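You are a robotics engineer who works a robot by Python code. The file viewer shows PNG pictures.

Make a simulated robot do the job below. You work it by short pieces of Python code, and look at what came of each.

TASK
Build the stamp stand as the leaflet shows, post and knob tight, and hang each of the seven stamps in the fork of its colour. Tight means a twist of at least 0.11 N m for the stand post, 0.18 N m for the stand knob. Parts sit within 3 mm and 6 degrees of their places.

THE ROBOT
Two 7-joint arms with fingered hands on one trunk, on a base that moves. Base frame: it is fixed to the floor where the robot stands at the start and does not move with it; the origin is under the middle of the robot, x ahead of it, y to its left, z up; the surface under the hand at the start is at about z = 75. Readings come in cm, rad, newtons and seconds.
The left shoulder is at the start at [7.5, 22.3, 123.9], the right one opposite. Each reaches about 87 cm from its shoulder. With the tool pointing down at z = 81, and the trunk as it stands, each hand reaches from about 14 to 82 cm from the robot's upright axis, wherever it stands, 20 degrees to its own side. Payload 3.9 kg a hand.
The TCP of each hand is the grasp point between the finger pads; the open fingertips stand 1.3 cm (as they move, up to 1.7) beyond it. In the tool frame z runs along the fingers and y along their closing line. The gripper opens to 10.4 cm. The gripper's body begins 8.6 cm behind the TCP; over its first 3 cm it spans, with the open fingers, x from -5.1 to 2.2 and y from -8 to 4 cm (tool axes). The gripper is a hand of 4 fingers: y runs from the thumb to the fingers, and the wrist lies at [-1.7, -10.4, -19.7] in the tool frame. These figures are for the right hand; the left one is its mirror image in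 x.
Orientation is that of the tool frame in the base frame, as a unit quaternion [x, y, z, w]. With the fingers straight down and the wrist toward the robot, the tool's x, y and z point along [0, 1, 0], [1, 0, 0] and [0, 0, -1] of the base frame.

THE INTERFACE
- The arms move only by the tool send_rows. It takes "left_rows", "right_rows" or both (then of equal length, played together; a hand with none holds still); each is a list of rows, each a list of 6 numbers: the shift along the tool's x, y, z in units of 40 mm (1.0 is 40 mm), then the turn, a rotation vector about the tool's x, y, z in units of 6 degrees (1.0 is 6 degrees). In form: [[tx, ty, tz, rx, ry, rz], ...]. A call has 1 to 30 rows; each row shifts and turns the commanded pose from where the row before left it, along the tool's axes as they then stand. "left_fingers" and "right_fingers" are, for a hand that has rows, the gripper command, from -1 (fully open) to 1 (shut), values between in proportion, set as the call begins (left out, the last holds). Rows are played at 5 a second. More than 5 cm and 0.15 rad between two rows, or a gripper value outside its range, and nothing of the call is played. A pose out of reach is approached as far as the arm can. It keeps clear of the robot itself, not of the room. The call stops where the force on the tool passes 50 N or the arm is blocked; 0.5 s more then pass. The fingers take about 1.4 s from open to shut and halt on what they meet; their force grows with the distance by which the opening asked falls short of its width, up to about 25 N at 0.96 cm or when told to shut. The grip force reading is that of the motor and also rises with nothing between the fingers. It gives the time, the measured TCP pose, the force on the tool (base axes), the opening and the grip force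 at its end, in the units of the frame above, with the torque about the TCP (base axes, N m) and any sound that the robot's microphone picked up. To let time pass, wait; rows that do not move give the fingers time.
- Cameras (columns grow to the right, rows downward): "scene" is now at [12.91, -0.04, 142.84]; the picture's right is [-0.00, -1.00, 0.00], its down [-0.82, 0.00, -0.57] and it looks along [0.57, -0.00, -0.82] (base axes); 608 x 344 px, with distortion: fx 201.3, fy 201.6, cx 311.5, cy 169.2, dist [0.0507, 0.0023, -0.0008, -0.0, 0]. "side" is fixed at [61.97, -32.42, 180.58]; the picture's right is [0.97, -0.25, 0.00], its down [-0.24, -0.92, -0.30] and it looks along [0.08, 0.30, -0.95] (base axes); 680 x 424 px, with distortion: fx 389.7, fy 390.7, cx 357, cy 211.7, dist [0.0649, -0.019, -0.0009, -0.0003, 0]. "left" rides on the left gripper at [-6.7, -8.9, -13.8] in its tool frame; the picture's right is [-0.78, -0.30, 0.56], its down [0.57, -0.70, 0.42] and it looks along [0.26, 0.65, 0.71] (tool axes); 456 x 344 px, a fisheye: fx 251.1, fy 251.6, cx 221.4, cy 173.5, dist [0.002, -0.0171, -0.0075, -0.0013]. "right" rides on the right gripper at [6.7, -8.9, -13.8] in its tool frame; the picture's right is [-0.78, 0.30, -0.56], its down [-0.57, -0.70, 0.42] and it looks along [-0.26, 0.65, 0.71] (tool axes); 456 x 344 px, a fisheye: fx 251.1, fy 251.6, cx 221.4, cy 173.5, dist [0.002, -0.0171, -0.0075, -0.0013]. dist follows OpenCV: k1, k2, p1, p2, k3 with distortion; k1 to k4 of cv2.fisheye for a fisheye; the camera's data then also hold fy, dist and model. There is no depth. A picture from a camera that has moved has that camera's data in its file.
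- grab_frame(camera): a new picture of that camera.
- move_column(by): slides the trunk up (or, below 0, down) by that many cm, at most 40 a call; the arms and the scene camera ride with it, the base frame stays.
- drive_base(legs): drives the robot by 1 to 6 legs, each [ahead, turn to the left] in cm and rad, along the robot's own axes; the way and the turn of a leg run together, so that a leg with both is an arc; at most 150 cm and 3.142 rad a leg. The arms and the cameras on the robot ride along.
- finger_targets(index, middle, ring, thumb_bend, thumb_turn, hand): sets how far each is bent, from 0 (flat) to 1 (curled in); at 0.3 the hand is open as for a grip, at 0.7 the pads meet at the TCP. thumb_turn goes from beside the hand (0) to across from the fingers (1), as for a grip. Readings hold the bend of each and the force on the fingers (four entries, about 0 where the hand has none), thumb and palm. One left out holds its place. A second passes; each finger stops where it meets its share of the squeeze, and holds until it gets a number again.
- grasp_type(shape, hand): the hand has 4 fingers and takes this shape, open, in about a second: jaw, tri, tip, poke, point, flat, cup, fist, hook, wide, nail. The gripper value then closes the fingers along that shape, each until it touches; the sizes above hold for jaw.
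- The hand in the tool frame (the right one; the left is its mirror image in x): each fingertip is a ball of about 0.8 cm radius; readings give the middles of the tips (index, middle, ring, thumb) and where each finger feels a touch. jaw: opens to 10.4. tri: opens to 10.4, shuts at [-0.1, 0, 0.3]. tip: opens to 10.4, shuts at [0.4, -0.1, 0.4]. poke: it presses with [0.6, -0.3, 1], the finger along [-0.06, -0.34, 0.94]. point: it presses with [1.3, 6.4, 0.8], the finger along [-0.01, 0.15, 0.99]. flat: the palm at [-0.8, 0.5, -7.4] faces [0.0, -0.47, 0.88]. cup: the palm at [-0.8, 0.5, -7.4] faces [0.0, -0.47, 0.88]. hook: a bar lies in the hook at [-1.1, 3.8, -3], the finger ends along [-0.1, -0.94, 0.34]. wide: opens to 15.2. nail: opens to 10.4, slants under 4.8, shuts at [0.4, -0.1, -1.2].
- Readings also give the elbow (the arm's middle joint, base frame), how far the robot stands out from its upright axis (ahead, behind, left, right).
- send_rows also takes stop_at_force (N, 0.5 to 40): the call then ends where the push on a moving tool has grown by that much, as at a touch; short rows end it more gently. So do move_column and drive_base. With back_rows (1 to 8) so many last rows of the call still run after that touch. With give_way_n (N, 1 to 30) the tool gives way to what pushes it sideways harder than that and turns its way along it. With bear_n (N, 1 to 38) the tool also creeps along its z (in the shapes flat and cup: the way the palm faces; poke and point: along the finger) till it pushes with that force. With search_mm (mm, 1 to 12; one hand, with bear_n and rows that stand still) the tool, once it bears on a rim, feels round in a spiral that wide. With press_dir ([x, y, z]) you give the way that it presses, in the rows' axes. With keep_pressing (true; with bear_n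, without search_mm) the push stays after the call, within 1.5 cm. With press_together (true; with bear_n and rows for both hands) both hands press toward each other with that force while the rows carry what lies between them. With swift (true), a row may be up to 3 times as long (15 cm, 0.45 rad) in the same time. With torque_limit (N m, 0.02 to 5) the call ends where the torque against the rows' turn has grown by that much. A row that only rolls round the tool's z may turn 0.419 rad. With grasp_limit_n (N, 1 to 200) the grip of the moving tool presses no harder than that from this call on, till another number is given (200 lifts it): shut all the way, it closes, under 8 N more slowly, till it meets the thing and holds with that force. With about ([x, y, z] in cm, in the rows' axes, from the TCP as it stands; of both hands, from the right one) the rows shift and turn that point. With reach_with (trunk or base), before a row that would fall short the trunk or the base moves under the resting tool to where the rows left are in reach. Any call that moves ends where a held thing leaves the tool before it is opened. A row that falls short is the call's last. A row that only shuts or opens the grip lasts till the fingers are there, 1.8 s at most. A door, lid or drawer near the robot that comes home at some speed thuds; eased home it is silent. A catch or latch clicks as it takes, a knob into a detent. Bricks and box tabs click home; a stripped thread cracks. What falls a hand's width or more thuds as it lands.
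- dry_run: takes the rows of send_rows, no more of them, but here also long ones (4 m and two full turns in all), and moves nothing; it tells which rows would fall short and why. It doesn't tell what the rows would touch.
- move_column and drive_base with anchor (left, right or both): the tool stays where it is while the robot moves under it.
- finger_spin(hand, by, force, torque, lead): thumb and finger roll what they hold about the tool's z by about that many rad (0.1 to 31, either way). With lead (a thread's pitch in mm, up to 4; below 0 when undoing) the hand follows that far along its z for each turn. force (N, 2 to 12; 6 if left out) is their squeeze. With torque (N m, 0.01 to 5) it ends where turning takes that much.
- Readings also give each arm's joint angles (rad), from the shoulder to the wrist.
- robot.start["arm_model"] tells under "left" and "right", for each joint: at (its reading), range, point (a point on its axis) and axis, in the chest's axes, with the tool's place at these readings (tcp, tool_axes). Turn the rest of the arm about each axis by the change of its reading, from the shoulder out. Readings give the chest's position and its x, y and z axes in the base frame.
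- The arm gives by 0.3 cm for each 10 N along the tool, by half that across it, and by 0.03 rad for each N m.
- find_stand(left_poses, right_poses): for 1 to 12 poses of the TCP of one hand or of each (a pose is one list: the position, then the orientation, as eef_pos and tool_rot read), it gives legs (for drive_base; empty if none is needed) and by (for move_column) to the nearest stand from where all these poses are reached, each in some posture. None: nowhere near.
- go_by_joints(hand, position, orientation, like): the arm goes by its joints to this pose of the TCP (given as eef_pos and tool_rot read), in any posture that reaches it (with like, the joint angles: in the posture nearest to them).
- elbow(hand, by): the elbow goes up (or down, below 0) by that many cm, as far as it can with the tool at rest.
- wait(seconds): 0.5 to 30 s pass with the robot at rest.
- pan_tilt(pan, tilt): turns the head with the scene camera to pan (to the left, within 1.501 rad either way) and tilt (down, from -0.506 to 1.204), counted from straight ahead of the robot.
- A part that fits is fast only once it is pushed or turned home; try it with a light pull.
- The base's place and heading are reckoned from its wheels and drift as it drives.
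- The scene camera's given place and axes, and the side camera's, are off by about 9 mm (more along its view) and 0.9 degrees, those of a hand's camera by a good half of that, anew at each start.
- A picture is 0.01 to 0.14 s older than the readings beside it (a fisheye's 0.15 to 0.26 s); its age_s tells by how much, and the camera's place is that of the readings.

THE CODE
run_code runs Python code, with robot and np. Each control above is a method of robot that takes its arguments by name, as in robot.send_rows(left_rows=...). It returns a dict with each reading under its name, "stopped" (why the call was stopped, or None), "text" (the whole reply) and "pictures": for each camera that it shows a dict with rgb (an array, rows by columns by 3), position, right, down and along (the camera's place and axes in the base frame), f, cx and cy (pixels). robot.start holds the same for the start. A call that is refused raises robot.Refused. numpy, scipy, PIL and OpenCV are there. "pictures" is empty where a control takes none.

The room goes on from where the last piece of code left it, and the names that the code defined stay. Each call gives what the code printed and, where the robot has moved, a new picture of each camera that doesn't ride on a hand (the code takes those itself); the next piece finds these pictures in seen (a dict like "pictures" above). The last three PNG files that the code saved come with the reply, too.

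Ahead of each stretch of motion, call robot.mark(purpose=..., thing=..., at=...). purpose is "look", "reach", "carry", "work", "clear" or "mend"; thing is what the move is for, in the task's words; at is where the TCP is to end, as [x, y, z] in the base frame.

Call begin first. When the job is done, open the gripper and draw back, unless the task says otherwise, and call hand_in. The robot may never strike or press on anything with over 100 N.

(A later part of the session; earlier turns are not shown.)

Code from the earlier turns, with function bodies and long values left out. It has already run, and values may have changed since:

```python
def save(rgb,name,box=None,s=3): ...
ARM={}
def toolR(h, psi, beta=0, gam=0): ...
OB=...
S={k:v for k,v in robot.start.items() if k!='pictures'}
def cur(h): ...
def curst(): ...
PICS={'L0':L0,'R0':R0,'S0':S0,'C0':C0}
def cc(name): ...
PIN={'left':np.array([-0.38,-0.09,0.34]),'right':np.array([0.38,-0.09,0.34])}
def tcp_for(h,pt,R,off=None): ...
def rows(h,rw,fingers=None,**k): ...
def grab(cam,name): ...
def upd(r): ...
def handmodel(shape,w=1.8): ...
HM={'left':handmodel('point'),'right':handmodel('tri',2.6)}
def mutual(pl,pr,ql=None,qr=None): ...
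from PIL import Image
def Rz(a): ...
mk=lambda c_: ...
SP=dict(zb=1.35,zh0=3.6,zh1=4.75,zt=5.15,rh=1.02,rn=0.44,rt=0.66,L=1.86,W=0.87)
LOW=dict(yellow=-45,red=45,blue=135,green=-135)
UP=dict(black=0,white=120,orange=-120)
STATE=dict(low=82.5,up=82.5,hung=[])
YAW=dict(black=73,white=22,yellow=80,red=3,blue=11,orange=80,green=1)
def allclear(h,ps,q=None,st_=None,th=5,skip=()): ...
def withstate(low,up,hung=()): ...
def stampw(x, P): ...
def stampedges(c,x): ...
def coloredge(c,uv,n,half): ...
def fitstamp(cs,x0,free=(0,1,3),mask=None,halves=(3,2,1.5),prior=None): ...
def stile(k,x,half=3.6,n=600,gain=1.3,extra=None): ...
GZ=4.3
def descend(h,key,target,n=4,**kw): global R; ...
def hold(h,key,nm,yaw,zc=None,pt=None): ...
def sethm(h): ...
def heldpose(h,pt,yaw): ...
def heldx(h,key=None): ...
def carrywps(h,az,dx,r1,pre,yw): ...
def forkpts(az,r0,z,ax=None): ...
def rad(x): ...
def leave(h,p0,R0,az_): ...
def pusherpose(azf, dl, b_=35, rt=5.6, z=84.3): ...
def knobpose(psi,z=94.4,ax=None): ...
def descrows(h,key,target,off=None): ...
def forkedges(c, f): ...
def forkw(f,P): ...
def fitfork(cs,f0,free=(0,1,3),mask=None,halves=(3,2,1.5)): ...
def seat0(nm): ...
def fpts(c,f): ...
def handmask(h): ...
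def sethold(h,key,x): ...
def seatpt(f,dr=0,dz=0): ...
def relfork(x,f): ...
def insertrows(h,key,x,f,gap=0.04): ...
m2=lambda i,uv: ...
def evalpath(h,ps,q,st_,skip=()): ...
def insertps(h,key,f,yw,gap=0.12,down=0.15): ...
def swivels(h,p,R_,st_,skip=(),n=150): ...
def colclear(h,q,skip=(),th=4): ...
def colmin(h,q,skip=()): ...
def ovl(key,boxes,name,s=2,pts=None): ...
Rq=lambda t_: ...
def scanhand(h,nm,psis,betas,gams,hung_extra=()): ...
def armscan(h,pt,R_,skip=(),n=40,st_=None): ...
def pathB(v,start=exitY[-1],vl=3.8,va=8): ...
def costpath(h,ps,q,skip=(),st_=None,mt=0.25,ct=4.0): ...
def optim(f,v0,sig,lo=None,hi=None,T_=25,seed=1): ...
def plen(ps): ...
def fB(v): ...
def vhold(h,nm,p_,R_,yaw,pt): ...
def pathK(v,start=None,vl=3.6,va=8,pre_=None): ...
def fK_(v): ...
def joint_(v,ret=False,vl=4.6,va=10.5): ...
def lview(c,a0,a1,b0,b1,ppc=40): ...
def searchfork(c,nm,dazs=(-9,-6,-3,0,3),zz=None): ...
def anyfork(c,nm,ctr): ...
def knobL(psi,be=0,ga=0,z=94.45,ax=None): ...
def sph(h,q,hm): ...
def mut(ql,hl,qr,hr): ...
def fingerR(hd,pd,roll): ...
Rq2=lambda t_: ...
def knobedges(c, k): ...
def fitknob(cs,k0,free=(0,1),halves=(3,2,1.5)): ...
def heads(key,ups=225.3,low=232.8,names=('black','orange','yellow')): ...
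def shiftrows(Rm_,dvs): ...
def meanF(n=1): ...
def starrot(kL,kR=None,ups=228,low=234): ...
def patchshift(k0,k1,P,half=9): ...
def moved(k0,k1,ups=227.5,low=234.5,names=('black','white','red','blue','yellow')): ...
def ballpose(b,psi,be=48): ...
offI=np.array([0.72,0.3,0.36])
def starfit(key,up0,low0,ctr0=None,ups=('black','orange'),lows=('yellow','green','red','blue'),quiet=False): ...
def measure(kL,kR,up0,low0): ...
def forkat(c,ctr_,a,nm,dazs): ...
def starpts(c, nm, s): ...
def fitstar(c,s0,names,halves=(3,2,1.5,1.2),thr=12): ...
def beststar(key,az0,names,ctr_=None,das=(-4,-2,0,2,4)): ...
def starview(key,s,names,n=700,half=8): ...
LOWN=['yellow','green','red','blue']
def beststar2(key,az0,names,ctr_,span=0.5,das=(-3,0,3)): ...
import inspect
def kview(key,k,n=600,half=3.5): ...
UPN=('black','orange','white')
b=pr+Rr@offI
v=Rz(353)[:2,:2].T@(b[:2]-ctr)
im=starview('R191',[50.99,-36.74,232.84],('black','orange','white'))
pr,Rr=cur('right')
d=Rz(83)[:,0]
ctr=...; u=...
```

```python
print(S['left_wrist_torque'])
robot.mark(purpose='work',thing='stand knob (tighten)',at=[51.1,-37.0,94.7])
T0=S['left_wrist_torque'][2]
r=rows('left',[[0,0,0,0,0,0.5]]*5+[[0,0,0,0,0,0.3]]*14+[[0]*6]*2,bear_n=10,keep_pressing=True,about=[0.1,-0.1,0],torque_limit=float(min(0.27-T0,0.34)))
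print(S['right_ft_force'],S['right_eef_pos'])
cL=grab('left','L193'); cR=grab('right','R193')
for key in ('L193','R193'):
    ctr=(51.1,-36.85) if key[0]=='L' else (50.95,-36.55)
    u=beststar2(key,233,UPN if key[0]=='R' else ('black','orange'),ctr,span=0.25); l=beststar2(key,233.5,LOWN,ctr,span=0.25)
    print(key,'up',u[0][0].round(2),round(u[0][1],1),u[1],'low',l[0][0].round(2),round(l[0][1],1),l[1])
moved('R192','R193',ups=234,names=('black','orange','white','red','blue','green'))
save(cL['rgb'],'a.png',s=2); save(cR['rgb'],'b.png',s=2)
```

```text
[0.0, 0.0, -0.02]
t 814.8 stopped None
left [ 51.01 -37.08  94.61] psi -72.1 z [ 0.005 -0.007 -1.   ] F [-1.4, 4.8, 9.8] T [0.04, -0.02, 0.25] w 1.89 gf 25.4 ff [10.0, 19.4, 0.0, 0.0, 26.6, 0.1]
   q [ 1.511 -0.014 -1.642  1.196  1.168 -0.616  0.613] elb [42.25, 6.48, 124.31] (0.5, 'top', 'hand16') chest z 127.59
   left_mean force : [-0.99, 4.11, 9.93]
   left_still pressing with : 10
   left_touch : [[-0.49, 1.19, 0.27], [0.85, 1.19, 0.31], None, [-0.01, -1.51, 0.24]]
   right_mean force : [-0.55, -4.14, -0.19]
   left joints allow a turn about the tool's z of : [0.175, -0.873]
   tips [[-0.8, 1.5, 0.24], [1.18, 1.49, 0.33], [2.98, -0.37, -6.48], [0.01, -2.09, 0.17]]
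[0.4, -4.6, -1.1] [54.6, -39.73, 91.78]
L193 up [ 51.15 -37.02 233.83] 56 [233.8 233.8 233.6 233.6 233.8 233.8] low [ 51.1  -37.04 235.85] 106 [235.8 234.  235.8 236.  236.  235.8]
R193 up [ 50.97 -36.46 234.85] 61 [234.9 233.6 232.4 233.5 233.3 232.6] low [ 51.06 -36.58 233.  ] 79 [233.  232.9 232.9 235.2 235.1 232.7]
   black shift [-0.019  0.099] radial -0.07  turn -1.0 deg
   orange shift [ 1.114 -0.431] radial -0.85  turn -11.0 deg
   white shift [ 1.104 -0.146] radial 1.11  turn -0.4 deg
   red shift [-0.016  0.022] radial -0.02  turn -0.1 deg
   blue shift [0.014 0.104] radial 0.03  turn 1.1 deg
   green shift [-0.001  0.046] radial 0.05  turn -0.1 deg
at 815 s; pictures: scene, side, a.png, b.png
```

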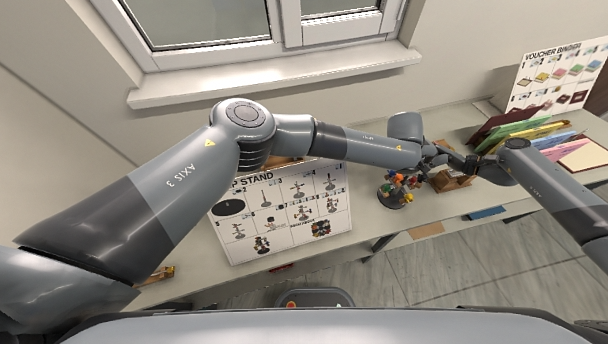

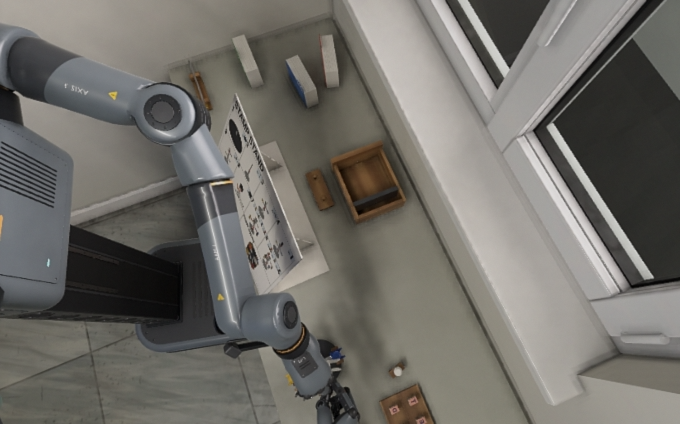

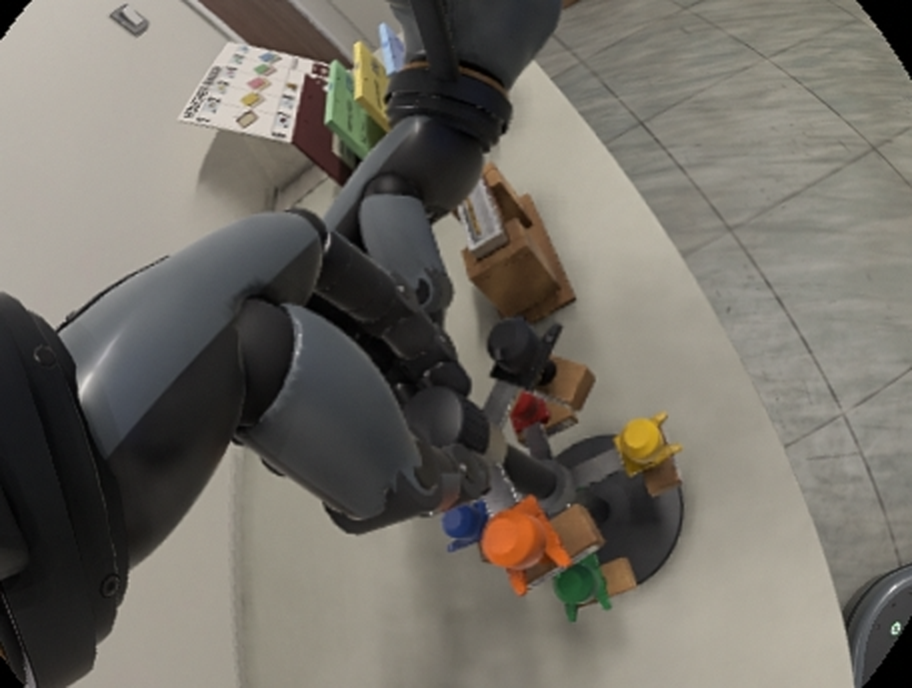

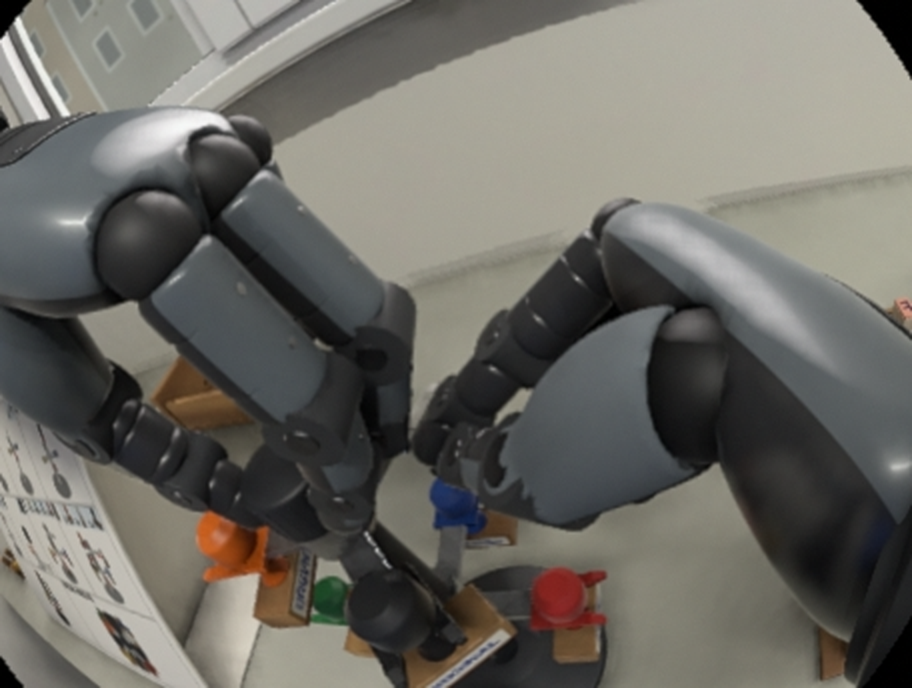

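```python
robot.mark(purpose='work',thing='stand knob (tighten)',at=[51.0,-37.1,94.6])
r=rows('left',[[0,0,0,0,0,0.2]]*7+[[0]*6]*2,bear_n=10,keep_pressing=True,about=[0.1,-0.1,0],torque_limit=0.08)
print(S['right_ft_force'],S['right_eef_pos'])
cL=grab('left','L194'); cR=grab('right','R194')
for key in ('L194',):
    ctr=(51.1,-37.0) if key[0]=='L' else (50.95,-36.55)
    u=beststar2(key,233,UPN if key[0]=='R' else ('black','orange'),ctr,span=0.25); l=beststar2(key,234.5,LOWN,ctr,span=0.25)
    print(key,'up',u[0][0].round(2),round(u[0][1],1),u[1],'low',l[0][0].round(2),round(l[0][1],1),l[1])
moved('R193','R194',ups=234,names=('black','orange','red','blue','green'))
save(cR['rgb'],'b.png',s=2)
```

```text
t 817.2 stopped None
left [ 51.   -37.07  94.59] psi -80.2 z [ 0.008  0.001 -1.   ] F [-2.1, 4.4, 9.8] T [-0.02, -0.01, 0.22] w 1.88 gf 25.4 ff [11.0, 18.6, 0.1, 0.1, 27.2, 0.1]
   q [ 1.508 -0.026 -1.602  1.147  1.353 -0.607  0.304] elb [42.1, 6.25, 124.23] (0.7, 'top', 'hand16') chest z 127.58
   left_mean force : [-1.68, 5.52, 10.12]
   left_still pressing with : 10
   left_touch : [[-0.51, 1.22, 0.25], [0.78, 1.19, 0.3], None, [-0.01, -1.5, 0.31]]
   right_mean force : [0.1, -5.04, -0.69]
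   right_touch : [[0.59, -0.13, 0.54], None, None, None]
   left joints allow a turn about the tool's z of : [0.0, -1.047]
   tips [[-0.8, 1.5, 0.24], [1.18, 1.49, 0.33], [2.98, -0.37, -6.48], [0.01, -2.09, 0.17]]
[-0.4, -4.9, -0.6] [54.76, -39.83, 91.8]
L194 up [ 51.23 -36.98 231.49] 52 [231.5 231.9 231.8 231.8 231.9 232.2] low [ 51.14 -36.97 234.72] 124 [234.7 234.6 234.8 234.7 234.6 234.6]
   black shift [-0.07   0.139] radial -0.07  turn -1.8 deg
   orange shift [0.137 0.106] radial 0.04  turn -2.2 deg
   red shift [-0.102  0.044] radial -0.06  turn -1.0 deg
   blue shift [-0.003  0.014] radial -0.00  turn 0.1 deg
   green shift [0.087 0.278] radial 0.26  turn -1.4 deg
at 817 s; pictures: scene, side, b.png
```

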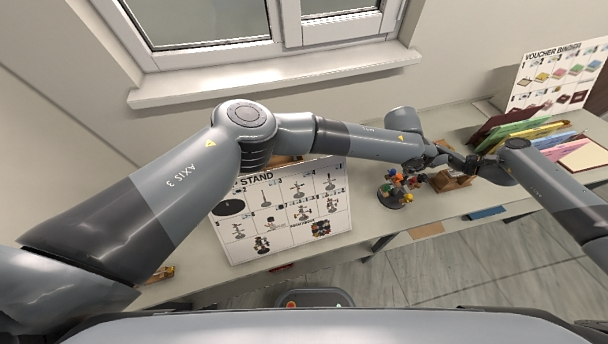

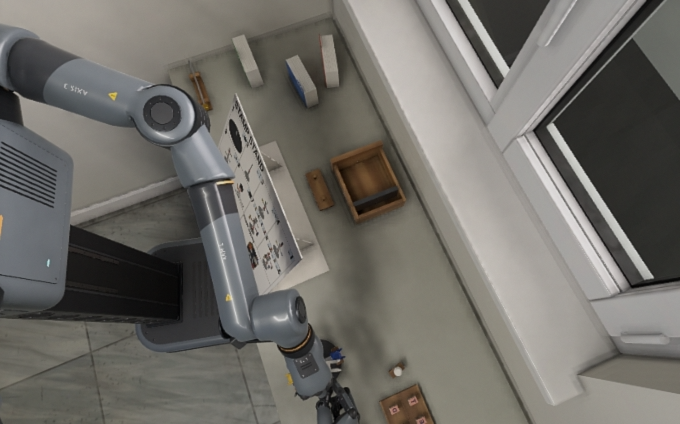

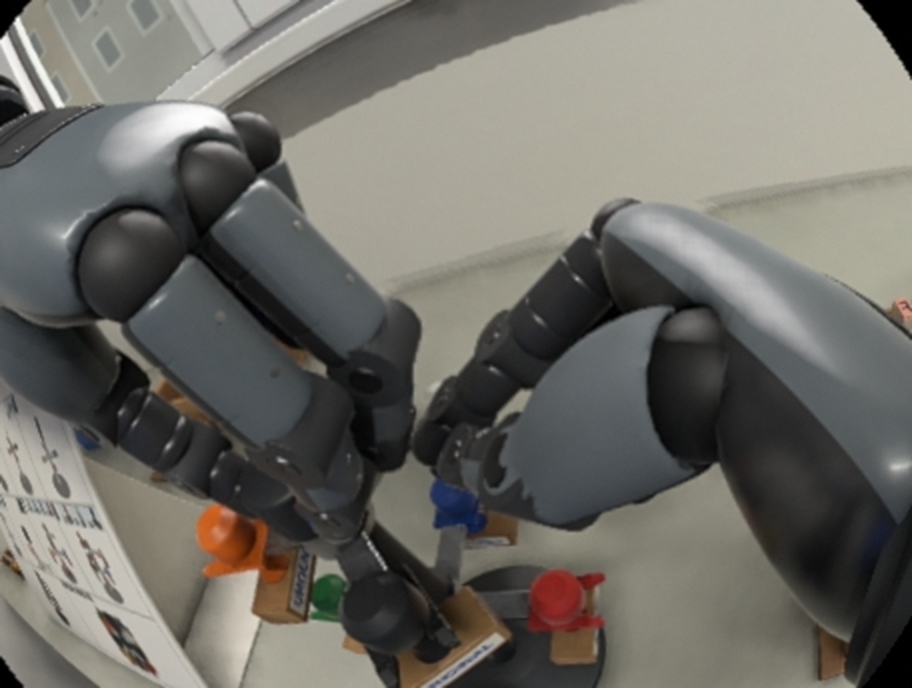

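```python
Ts=[]
for i in range(8):
    r_=robot.grab_frame(camera='left'); Ts.append((r_.get('left_wrist_torque'),r_.get('left_ft_force')))
print(Ts)
def stack(cam,n=8):
    return np.mean([robot.grab_frame(camera=cam)['pictures'][cam]['rgb'].astype(float) for i in range(n)],0)
W=Image.new('RGB',(1500,1000))
for i,key in enumerate(('L190','L191','L192','L193','L194')):
    a=PICS[key]['rgb'][190:245,200:255].astype(float)
    a=np.clip((a-15)/(110-15),0,1)*255
    W.paste(Image.fromarray(a.astype(np.uint8)).resize((495,495),Image.BICUBIC),((i%3)*500,(i//3)*500))
a=stack('left')[190:245,200:255]; a=np.clip((a-15)/(110-15),0,1)*255
W.paste(Image.fromarray(a.astype(np.uint8)).resize((495,495),Image.BICUBIC),(1000,500))
W.save('a.png')
```

```text
[(None, None), (None, None), (None, None), (None, None), (None, None), (None, None), (None, None), (None, None)]
at 817 s; pictures: a.png
```

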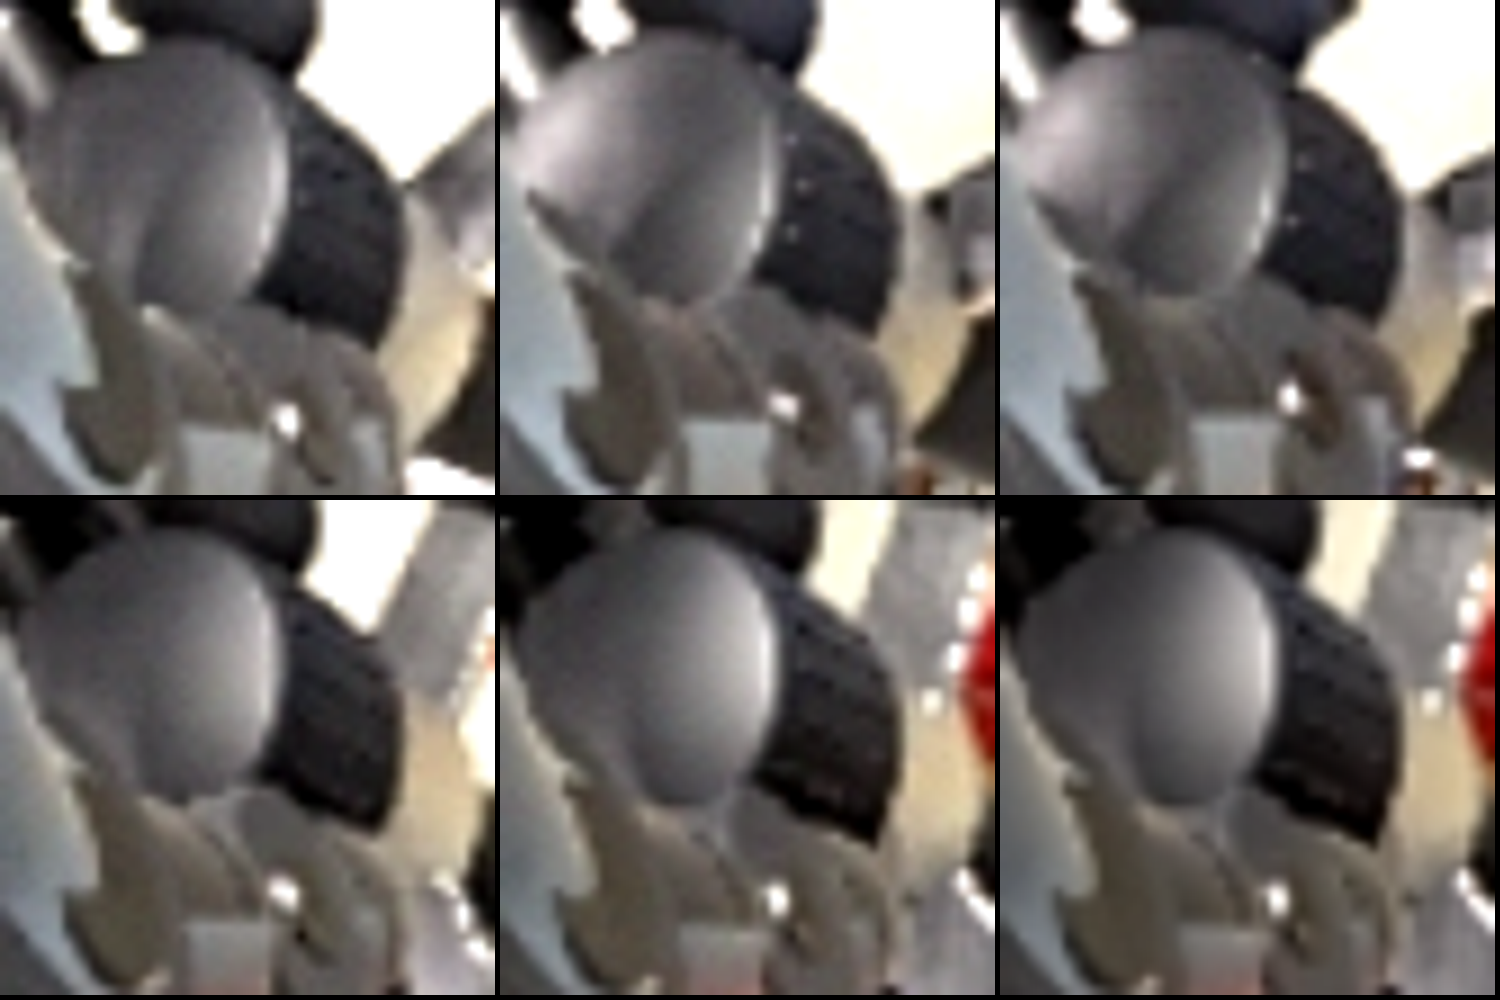

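```python
for i in range(3):
    r=upd(robot.wait(seconds=0.5)); print(r['left_wrist_torque'],r['left_ft_force'],r['right_wrist_torque'],r['right_ft_force'],r['left_finger forces'],r['left_eef_pos'])
print(r['text'][:1500])
```

```text
[-0.02, 0.02, 0.25] [-1.7, 5.1, 9.3] [0.01, -0.01, 0.0] [-0.9, -5.1, 0.0] [11.1, 18.6, 0.0, 0.0, 26.9, 0.0] [51.0, -37.07, 94.59]
[0.0, -0.01, 0.25] [-1.9, 4.7, 9.3] [-0.01, -0.01, 0.02] [-0.9, -5.7, 0.0] [11.2, 18.5, 0.0, 0.0, 27.0, 0.1] [51.0, -37.07, 94.59]
[-0.03, 0.0, 0.21] [-1.6, 4.6, 9.7] [-0.01, 0.02, 0.04] [0.7, -4.7, -1.2] [11.2, 18.5, 0.0, 0.0, 27.0, 0.1] [51.0, -37.07, 94.59]
time: 818.7
left_eef_pos: [51.0, -37.07, 94.59]
left_tool_rot: [0.996, 0.085, 0.004, 0.0]
left_ft_force: [-1.6, 4.6, 9.7]
left_mean force: [-2.35, 4.54, 9.62]
left_still pressing with: 10
left_wrist_torque: [-0.03, 0.0, 0.21]
left_grip_width: 1.88
left_grip_force: 24.9
left_shape: tri
left_bend: [0.65, 0.65, 1.0, 0.6, 1.0]
left_finger forces: [11.2, 18.5, 0.0, 0.0, 27.0, 0.1]
left_fingertips: [[-0.8, 1.5, 0.24], [1.18, 1.49, 0.33], [2.98, -0.37, -6.48], [0.01, -2.09, 0.17]]
left_touch: [[-0.45, 1.23, 0.32], [0.77, 1.21, 0.31], -, [-0.03, -1.52, 0.22]]
left_joint angles: [1.508, -0.026, -1.602, 1.147, 1.353, -0.607, 0.302]
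left_elbow: [42.1, 6.25, 124.23]
right_eef_pos: [54.76, -39.82, 91.8]
right_tool_rot: [0.607, 0.607, 0.362, -0.362]
right_ft_force: [0.7, -4.7, -1.2]
right_mean force: [-0.3, -4.84, -0.65]
right_wrist_torque: [-0.01, 0.02, 0.04]
right_grip_width: 0.04
right_grip_force: 7.0
right_shape: tip
right_bend: [0.73, 1.0, 1.0, 0.7, 1.0]
right_finger forces: [0.1, 0.0, 0.0, 0.0, 0.0, 0.0]
right_fingertips: [[0.59, -0.28, 0.16], [-1.16, -0.22, -5.68], [-2.96, -0.41, -6.41], [-0.19, -0.18, 0.14]]
right_joint angles: [0.124, 1.054, -0.243, 1.356, 2.318, -0.981, -0.291]
right_elbow: [13.26, -48.86, 113.19]
trunk travel left (down, up): [-72.9, 21.1]
robot x, y, heading: [5.69, -0.59, -0.113]
stands out: [58.2, 24.3, 29.9, 58.4]
chest position: [5.54, -0.56, 127.58]
chest axes: [[0.9938, -0.1109, 0.0012], [0.1109, 0.9938, -0.0003], [-0.0012, 0.0004, 1.0]]
head pan, tilt: [
at 819 s; pictures: scene, side
```

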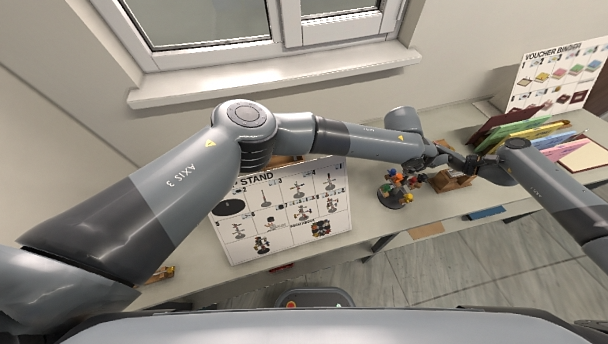

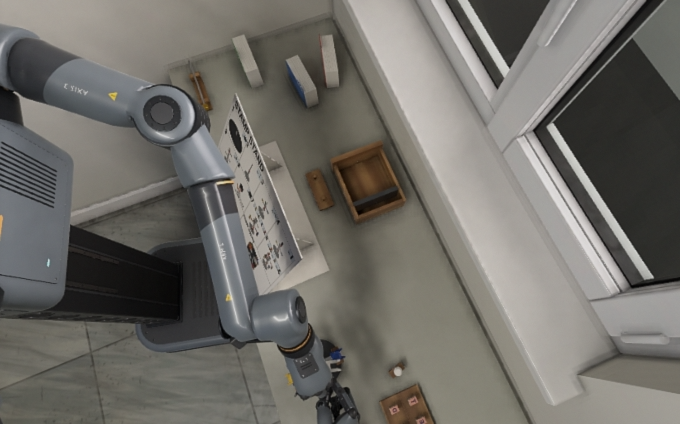

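```python
r=robot.dry_run(left_rows=[[0,0,0,0,0,0.5]]*7); print(r['text'])
print(ARM['left']['rng'].round(2))
```

```text
every row is in reach
left fingertips at the last pose, as now bent (base frame): [[49.9, -38.5, 93.7], [51.7, -38.9, 93.7], [53.9, -37.4, 100.4], [51.4, -35.1, 93.8]]
[[-1.15  2.97]
 [-0.4   2.57]
 [-2.57  2.57]
 [ 0.03  2.51]
 [-2.86  2.86]
 [-2.01  2.01]
 [-3.    3.  ]]
at 819 s; pictures: scene, side
```

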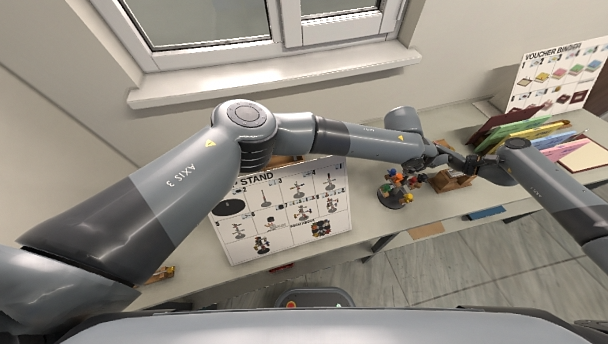

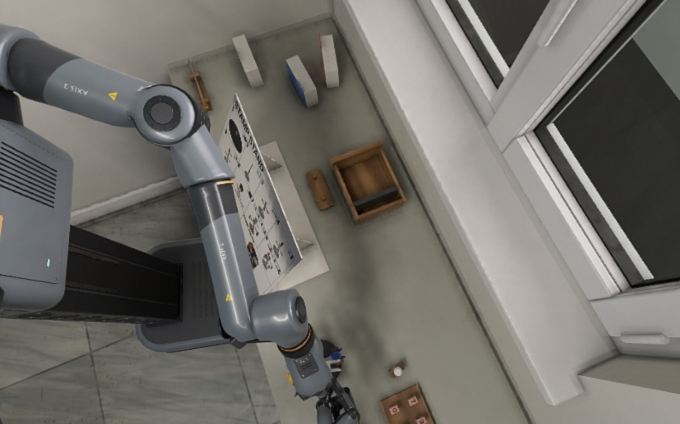

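```python
AX=np.array([51.12,-37.0]); withstate(234.5,232,STATE['hung'])
p0,R0=cur('left'); ps=[(p0,R0)]+[(p0,Rz(-a)@R0) for a in (4,8,12,16,20)]
tp=np.array(S['left_fingertips'])
HMs=HM['left']; print(type(HMs), getattr(HMs,'shape',None))
for i in range(len(ps)):
    allclear('left',[ps[0],ps[i]],th=1.5)
mutual(ps,[cur('right')])
print({k:v for k,v in OB.items() if 'black' in k or 'orange' in k})
```

```text
<class 'numpy.ndarray'> (19, 4)
left rows 1 err 0.0 margin (0.38, 2) q [ 1.51 -0.02 -1.6   1.15  1.36 -0.61  0.3 ] elb [ 42.   6. 124.] {'top': (0.9, 'hand18', 0), 'head_black': (1.2, 'hand14', 0), 'head_orange': (1.4, 'hand18', 0)}
left rows 1 err 0.0 margin (0.37, 2) q [ 1.5  -0.03 -1.57  1.11  1.45 -0.62  0.14] elb [ 42.   6. 124.] {'top': (0.9, 'hand18', 0), 'head_black': (1.1, 'hand14', 0), 'head_orange': (1.4, 'hand18', 0)}
left rows 1 err 0.0 margin (0.35, 2) q [ 1.5  -0.05 -1.55  1.08  1.54 -0.64 -0.02] elb [ 42.   6. 124.] {'top': (0.9, 'hand18', 0), 'head_black': (1.1, 'hand14', 0), 'head_orange': (1.4, 'hand18', 0)}
left rows 1 err 0.0 margin (0.34, 2) q [ 1.5  -0.07 -1.52  1.03  1.63 -0.67 -0.18] elb [ 41.   5. 124.] {'top': (0.9, 'hand18', 0), 'head_black': (1.1, 'hand14', 0), 'head_orange': (1.4, 'hand18', 0)}
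left rows 1 err 0.0 margin (0.31, 2) q [ 1.5  -0.09 -1.49  0.97  1.72 -0.7  -0.34] elb [ 41.   5. 124.] {'top': (0.9, 'hand18', 0), 'head_black': (1.1, 'hand14', 0)}
left rows 1 err 0.0 margin (0.28, 2) q [ 1.5  -0.12 -1.47  0.9   1.8  -0.74 -0.49] elb [ 40.   4. 124.] {'top': (0.9, 'hand18', 0), 'head_black': (1.1, 'hand14', 0)}
mutual (1.4, 4, 'hand16', 'hand18')
{'fork_black': (array([ 48.31874029, -40.58544893,  92.05      ]), array([1.5 , 1.05, 0.17]), array([[-0.61566148,  0.78801075,  0.        ],
       [-0.78801075, -0.61566148,  0.        ],
       [ 0.        ,  0.        ,  1.        ]])), 'arm_black': (array([ 50.18111625, -38.2017164 ,  92.05      ]), array([1.525, 0.6  , 0.15 ]), array([[-0.61566148,  0.78801075,  0.        ],
       [-0.78801075, -0.61566148,  0.        ],
       [ 0.        ,  0.        ,  1.        ]])), 'head_black': (array([ 48.5342218 , -40.30964517,  93.05      ]), array([0.95, 0.95, 0.85]), array([[-0.61566148,  0.78801075,  0.        ],
       [-0.78801075, -0.61566148,  0.        ],
       [ 0.        ,  0.        ,  1.        ]])), 'block_black': (array([ 48.5342218 , -40.30964517,  89.4       ]), array([0.9, 1.9, 0.7]), array([[-0.61566148,  0.78801075,  0.        ],
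       [-0.78801075, -0.61566148,  0.        ],
       [ 0.        ,  0.        ,  1.        ]])), 'fork_orange': (array([ 49.41554   , -32.78131346,  92.05      ]), array([1.5 , 1.05, 0.17]), array([[-0.37460659, -0.92718385,  0.        ],
       [ 0.92718385, -0.37460659,  0.        ],
       [ 0.        ,  0.        ,  1.        ]])), 'arm_orange': (array([ 50.54872495, -35.58604462,  92.05      ]), array([1.525, 0.6  , 0.15 ]), array([[-0.37460659, -0.92718385,  0.        ],
       [ 0.92718385, -0.37460659,  0.        ],
       [ 0.        ,  0.        ,  1.        ]])), 'head_orange': (array([ 49.54665231, -33.10582781,  93.05      ]), array([0.95, 0.95, 0.85]), array([[-0.37460659, -0.92718385,  0.        ],
       [ 0.92718385, -0.37460659,  0.        ],
       [ 0.        ,  0.        ,  1.        ]])), 'block_orange': (array([ 49.54665231, -33.10582781,  89.4       ]), array([0.9, 1.9, 0.7]), array([[-0.37460659, -0.92718385,  0.        ],
       [ 0.92718385, -0.37460659,  0.        ],
       [ 0.        ,  0.        ,  1.        ]]))}
at 819 s; pictures: none, as the robot has not moved
```

```python
pr,Rr=cur('right'); d=Rz(83)[:,0]
robot.mark(purpose='work',thing='stand knob (tighten, upper star steadied)',at=[51.0,-37.1,94.6])
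r=rows('right',shiftrows(Rr,[d*0.07]*2))
r=rows('left',[[0,0,0,0,0,0.25]]*9+[[0]*6]*2,bear_n=10,keep_pressing=True,about=[0.1,-0.1,0],torque_limit=0.09)
print(S['right_ft_force'],S['right_eef_pos'])
cL=grab('left','L195'); cR=grab('right','R195')
for key in ('L195','R195'):
    ctr=(51.15,-37.0) if key[0]=='L' else (50.95,-36.55)
    u=beststar2(key,231.5,UPN if key[0]=='R' else ('black','orange'),ctr,span=0.25); l=beststar2(key,233.5,LOWN,ctr,span=0.25)
    print(key,'up',u[0][0].round(2),round(u[0][1],1),u[1],'low',l[0][0].round(2),round(l[0][1],1),l[1])
moved('R194','R195',ups=232,names=('black','orange','red','blue','green'))
save(cL['rgb'],'a.png',s=2); save(cR['rgb'],'b.png',s=2)
```

```text
t 819.4 stopped None
right [ 54.5  -39.76  91.79] psi 0.0 z [ 0.     0.88  -0.475] F [-0.6, -7.0, -0.8] T [0.05, 0.02, 0.05] w 0.04 gf 7.4 ff [12.8, 0.0, 0.0, 0.0, 0.0, 0.1]
   q [ 0.126  1.054 -0.244  1.358  2.316 -0.977 -0.29 ] elb [13.27, -48.61, 113.19] (1.0, 'fork_white', 'hand17') chest z 127.58
   left_still pressing with : 10
   left_touch : [[-0.58, 1.24, 0.34], [0.79, 1.22, 0.35], None, [0.07, -1.49, 0.19]]
   right_touch : [[0.74, -0.21, 0.56], None, None, None]
   right joints allow a turn about the tool's z of : [2.618, -0.873]
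   tips [[0.64, -0.41, 0.21], [-1.16, -0.22, -5.68], [-2.96, -0.41, -6.41], [-0.19, -0.18, 0.14]]
t 820.9 stopped stopped in row 4 (left hand): the torque grew by the amount asked; the commanded pose is now the measured one
left [ 51.04 -37.04  94.64] psi -84.5 z [ 0.008 -0.006 -1.   ] F [-2.9, 3.3, 1.9] T [-0.06, 0.01, 0.2] w 1.89 gf 25.1 ff [11.6, 17.7, 0.0, 0.0, 24.8, 0.1]
   q [ 1.496 -0.028 -1.567  1.122  1.438 -0.621  0.138] elb [42.07, 6.3, 124.13] (0.9, 'top', 'hand16') chest z 127.65
   left_touch : [[-0.49, 1.14, 0.22], [0.81, 1.16, 0.24], None, [0.11, -1.5, 0.18]]
   left joints allow a turn about the tool's z of : [0.349, 0.0]
   stopped in row 4 (left hand) : the torque grew by the amount asked; the commanded pose is now the measured one
   tips [[-0.79, 1.65, 0.31], [1.18, 1.49, 0.33], [2.98, -0.37, -6.48], [0.0, -2.01, 0.22]]
[-1.5, -2.9, -0.4] [54.69, -39.81, 91.84]
L195 up [ 51.19 -37.05 232.3 ] 49 [232.3 231.8 231.7 231.3 231.9 231.9] low [ 51.29 -37.02 233.68] 108 [233.7 234.5 234.6 233.2 234.7 234.6]
R195 up [ 51.09 -36.59 232.13] 58 [232.1 231.6 234.1 233.1 232.3 232.9] low [ 51.15 -36.49 231.94] 72 [231.9 232.  231.9 232.  234.1 234.1]
   black shift [-0.009  0.025] radial -0.01  turn -0.3 deg
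   orange shift [-0.068  0.016] radial 0.04  turn 0.7 deg
   red shift [-0.043 -0.   ] radial -0.01  turn -0.5 deg
   blue shift [-0.036 -0.007] radial -0.04  turn -0.0 deg
   green shift [-0.09   0.034] radial 0.05  turn 0.9 deg
at 821 s; pictures: scene, side, a.png, b.png
```

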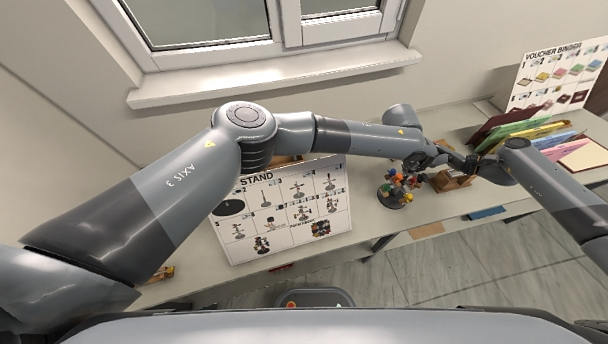

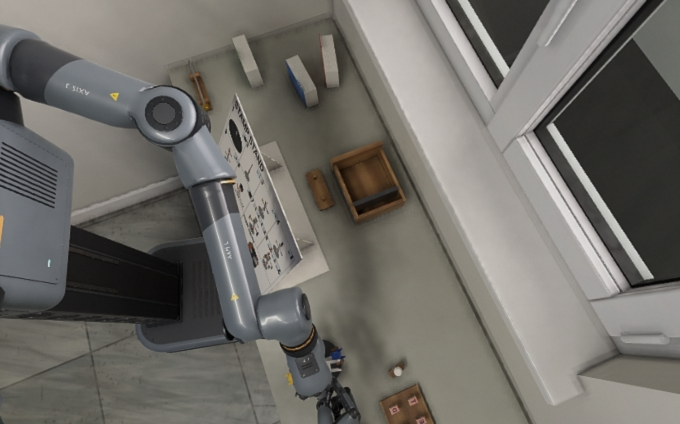

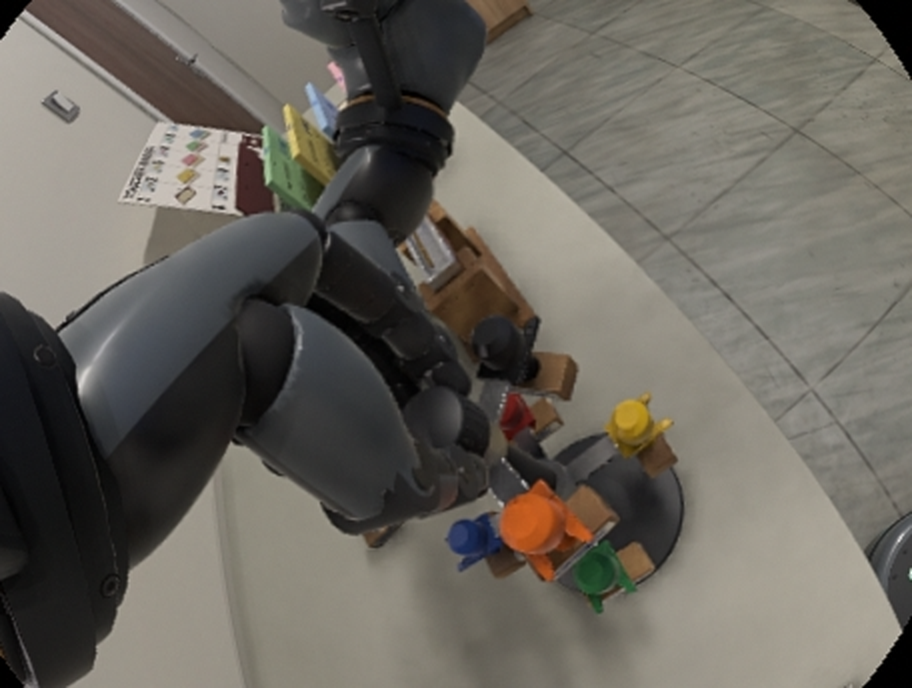

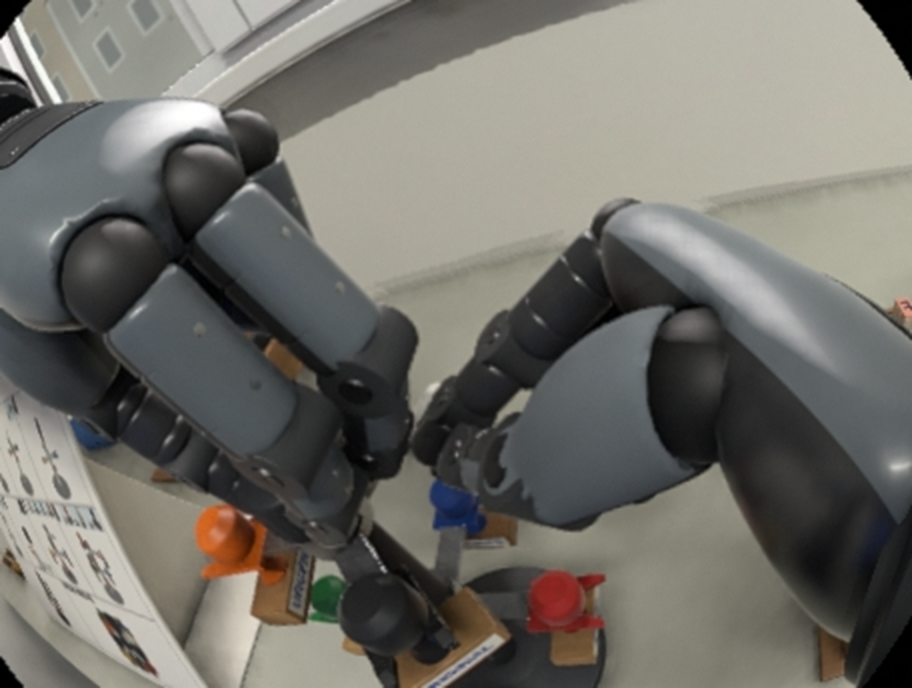

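```python
AX=np.array([51.2,-37.0]); withstate(233.7,232,STATE['hung'])
print(SP.get('white'),YAW.get('white'),PIN,GZ,list(OB.keys()))
print(seat0('white'))
```

```text
None 22 {'left': array([-0.42, -0.06,  0.36]), 'right': array([ 0.42, -0.08,  0.36])} 4.3 ['leaflet', 'drawer', 'gbox', 'bbox', 'rbox', 'wall', 'sill', 'table', 'tray', 'cradle', 'cards', 'lwall', 'finL', 'finR', 'plate', 'white', 'post', 'top', 'fork_yellow', 'arm_yellow', 'head_yellow', 'block_yellow', 'fork_red', 'arm_red', 'head_red', 'block_red', 'fork_blue', 'arm_blue', 'head_blue', 'block_blue', 'fork_green', 'arm_green', 'head_green', 'block_green', 'fork_black', 'arm_black', 'head_black', 'block_black', 'fork_white', 'arm_white', 'fork_orange', 'arm_orange', 'head_orange', 'block_orange']
[ 55.35912589 -37.58452702  92.2        352.        ]
at 821 s; pictures: none, as the robot has not moved
```

```python
print(OB['white'],OB['tray'],OB['cradle'],OB['leaflet'])
WP=np.array([69.1,-43.3,79.3]); f=seat0('white'); qR=np.array(S['right_joint angles'])
HM0=HM['right'].copy()
for dl in(-15,-5,5,15):
  for be,ga in((12,0),(15,-10),(25,-10),(15,10)):
    R_=toolR('right',22+dl,be,ga); p_=tcp_for('right',WP,R_)
    HM['right']=handmodel('tip',3.4)
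    a=armscan('right',WP,R_,skip=('white','table'))
    vhold('right','white',p_,R_,22,WP)
    pp,RR=heldpose('right',seatpt(f,0.2,0.3),f[3]-270)
    b=armscan('right',pp+RR@PIN['right'],RR,skip=('white','fork_white','arm_white'))
    print(dl,be,ga,'pick',a,'\n      place',b)
HM['right']=HM0
```

```text
(array([ 69.1, -43.3,  77.6]), array([1.9 , 1.05, 2.6 ]), array([[ 0.92718385, -0.37460659,  0.        ],
       [ 0.37460659,  0.92718385,  0.        ],
       [ 0.        ,  0.        ,  1.        ]])) (array([ 68., -54.,  77.]), array([6. , 8. , 2.5]), array([[ 0.98822838, -0.15298584,  0.        ],
       [ 0.15298584,  0.98822838,  0.        ],
       [ 0.        ,  0.        ,  1.        ]])) (array([ 54., -60.,  80.]), array([4., 7., 6.]), array([[ 0.98822838, -0.15298584,  0.        ],
       [ 0.15298584,  0.98822838,  0.        ],
       [ 0.        ,  0.        ,  1.        ]])) (array([42.80708035,  3.610742  , 88.12059928]), array([21. , 16. ,  0.3]), array([[ 0.15449347, -0.54585444,  0.82351363],
       [-0.98797289, -0.07992946,  0.13236637],
       [-0.00642977, -0.83405887, -0.55163797]]))
-15 12 0 pick (1.4, 'tray/hand19', 0.44, array([ 33., -41., 119.]), array([ 1.03,  0.82, -1.54,  0.71,  2.42, -0.48, -0.61])) 
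      place (2.1, 'top/hand20', 0.5, array([ 22., -46., 114.]), array([ 0.49,  0.93, -0.33,  1.44,  1.67, -1.5 , -0.96]))
-15 15 -10 pick None 
      place (2.1, 'top/hand20', 0.43, array([ 25., -46., 115.]), array([ 0.61,  0.93, -0.48,  1.41,  1.6 , -1.57, -0.88]))
-15 25 -10 pick None 
      place (2.1, 'top/hand20', 0.47, array([ 29., -45., 121.]), array([ 0.91,  1.  , -0.94,  1.14,  1.97, -1.54, -0.96]))
-15 15 10 pick (1.0, 'tray/hand19', 0.66, array([ 29., -32., 107.]), array([ 0.61,  0.25,  0.5 ,  0.81,  0.72, -0.97, -0.78])) 
      place (2.1, 'top/hand20', 0.47, array([ 22., -46., 113.]), array([ 0.45,  0.88, -0.23,  1.34,  1.77, -1.54, -1.04]))
-5 12 0 pick None 
      place (2.1, 'top/hand20', 0.42, array([ 24., -46., 115.]), array([ 0.58,  0.93, -0.42,  1.35,  1.71, -1.59, -1.12]))
-5 15 -10 pick None 
      place (2.1, 'top/hand20', 0.64, array([ 29., -47., 128.]), array([ 1.2 ,  1.16, -1.45,  1.32,  2.22, -1.26, -1.19]))
-5 25 -10 pick None 
      place (2.1, 'top/hand20', 0.53, array([ 33., -44., 126.]), array([ 1.21,  0.99, -1.45,  1.03,  2.28, -1.48, -1.21]))
-5 15 10 pick (0.4, 'tray/hand19', 0.27, array([ 34., -36., 114.]), array([ 0.87,  0.41,  0.61,  0.3 ,  0.78, -0.99, -1.13])) 
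      place (2.1, 'top/hand20', 0.54, array([ 26., -48., 122.]), array([ 0.88,  1.14, -1.01,  1.17,  2.33, -1.38, -1.35]))
5 12 0 pick None 
      place (2.1, 'top/hand20', 0.55, array([ 29., -47., 126.]), array([ 1.12,  1.14, -1.34,  1.23,  2.32, -1.35, -1.44]))
5 15 -10 pick None 
      place (2.1, 'top/hand20', 0.61, array([ 30., -46., 126.]), array([ 1.13,  1.1 , -1.31,  1.28,  2.11, -1.4 , -1.29]))
5 25 -10 pick None 
      place (2.1, 'top/hand20', 0.34, array([ 33., -43., 122.]), array([ 1.06,  0.9 , -1.12,  1.01,  1.99, -1.67, -1.26]))
5 15 10 pick None 
      place (2.1, 'top/hand20', 0.43, array([ 28., -46., 121.]), array([ 0.88,  1.02, -0.9 ,  1.05,  2.19, -1.57, -1.44]))
15 12 0 pick None 
      place (1.7, 'top/hand17', 0.23, array([ 28., -44., 116.]), array([ 0.73,  0.86, -0.53,  1.2 ,  1.71, -1.78, -1.41]))
15 15 -10 pick None 
      place (1.7, 'top/hand17', 0.5, array([ 31., -45., 125.]), array([ 1.1 ,  1.05, -1.24,  1.26,  2.04, -1.5 , -1.4 ]))
15 25 -10 pick None 
      place (1.9, 'top/hand17', 0.29, array([ 34., -42., 123.]), array([ 1.11,  0.86, -1.2 ,  0.98,  1.99, -1.72, -1.4 ]))
15 15 10 pick None 
      place (1.8, 'top/hand17', 0.28, array([ 31., -44., 120.]), array([ 0.93,  0.91, -0.89,  0.93,  2.1 , -1.73, -1.56]))
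at 821 s; pictures: none, as the robot has not moved
```

```python
print(curst()); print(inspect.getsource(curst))
def stlow(dz):
    s=curst(); return (s[0]+np.array([0,0,dz]),)+tuple(s[1:])
for dz in(-5,-9,-13):
  st_=stlow(dz); print('dz',dz)
  for dl,be,ga in((-10,12,0),(-10,12,8),(0,12,0),(0,12,8),(-10,5,5)):
    R_=toolR('right',22+dl,be,ga); p_=tcp_for('right',WP,R_)
    HM['right']=handmodel('tip',3.4)
    a=armscan('right',WP,R_,skip=('white','table','tray'),st_=st_)
    vhold('right','white',p_,R_,22,WP)
    pp,RR=heldpose('right',seatpt(f,0.2,0.3),f[3]-270)
    b=armscan('right',pp+RR@PIN['right'],RR,skip=('white','fork_white','arm_white'),st_=st_)
    print(dl,be,ga,'pick',a,'\n      place',b)
HM['right']=HM0
```

```text
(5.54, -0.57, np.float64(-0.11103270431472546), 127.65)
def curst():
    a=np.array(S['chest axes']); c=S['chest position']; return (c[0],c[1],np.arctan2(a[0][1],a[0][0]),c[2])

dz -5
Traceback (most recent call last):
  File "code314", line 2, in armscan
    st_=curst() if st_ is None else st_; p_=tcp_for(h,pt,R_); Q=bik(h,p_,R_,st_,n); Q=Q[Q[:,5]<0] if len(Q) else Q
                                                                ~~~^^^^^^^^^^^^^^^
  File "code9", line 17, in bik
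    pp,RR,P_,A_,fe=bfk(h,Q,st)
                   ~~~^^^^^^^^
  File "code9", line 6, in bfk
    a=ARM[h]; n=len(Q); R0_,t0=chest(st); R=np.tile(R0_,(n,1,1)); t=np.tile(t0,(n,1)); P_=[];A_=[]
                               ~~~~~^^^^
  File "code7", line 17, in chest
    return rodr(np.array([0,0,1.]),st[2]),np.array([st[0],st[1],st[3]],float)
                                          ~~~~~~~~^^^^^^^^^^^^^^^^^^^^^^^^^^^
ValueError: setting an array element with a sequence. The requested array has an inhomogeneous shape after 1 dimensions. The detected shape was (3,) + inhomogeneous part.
at 821 s; pictures: none, as the robot has not moved
```

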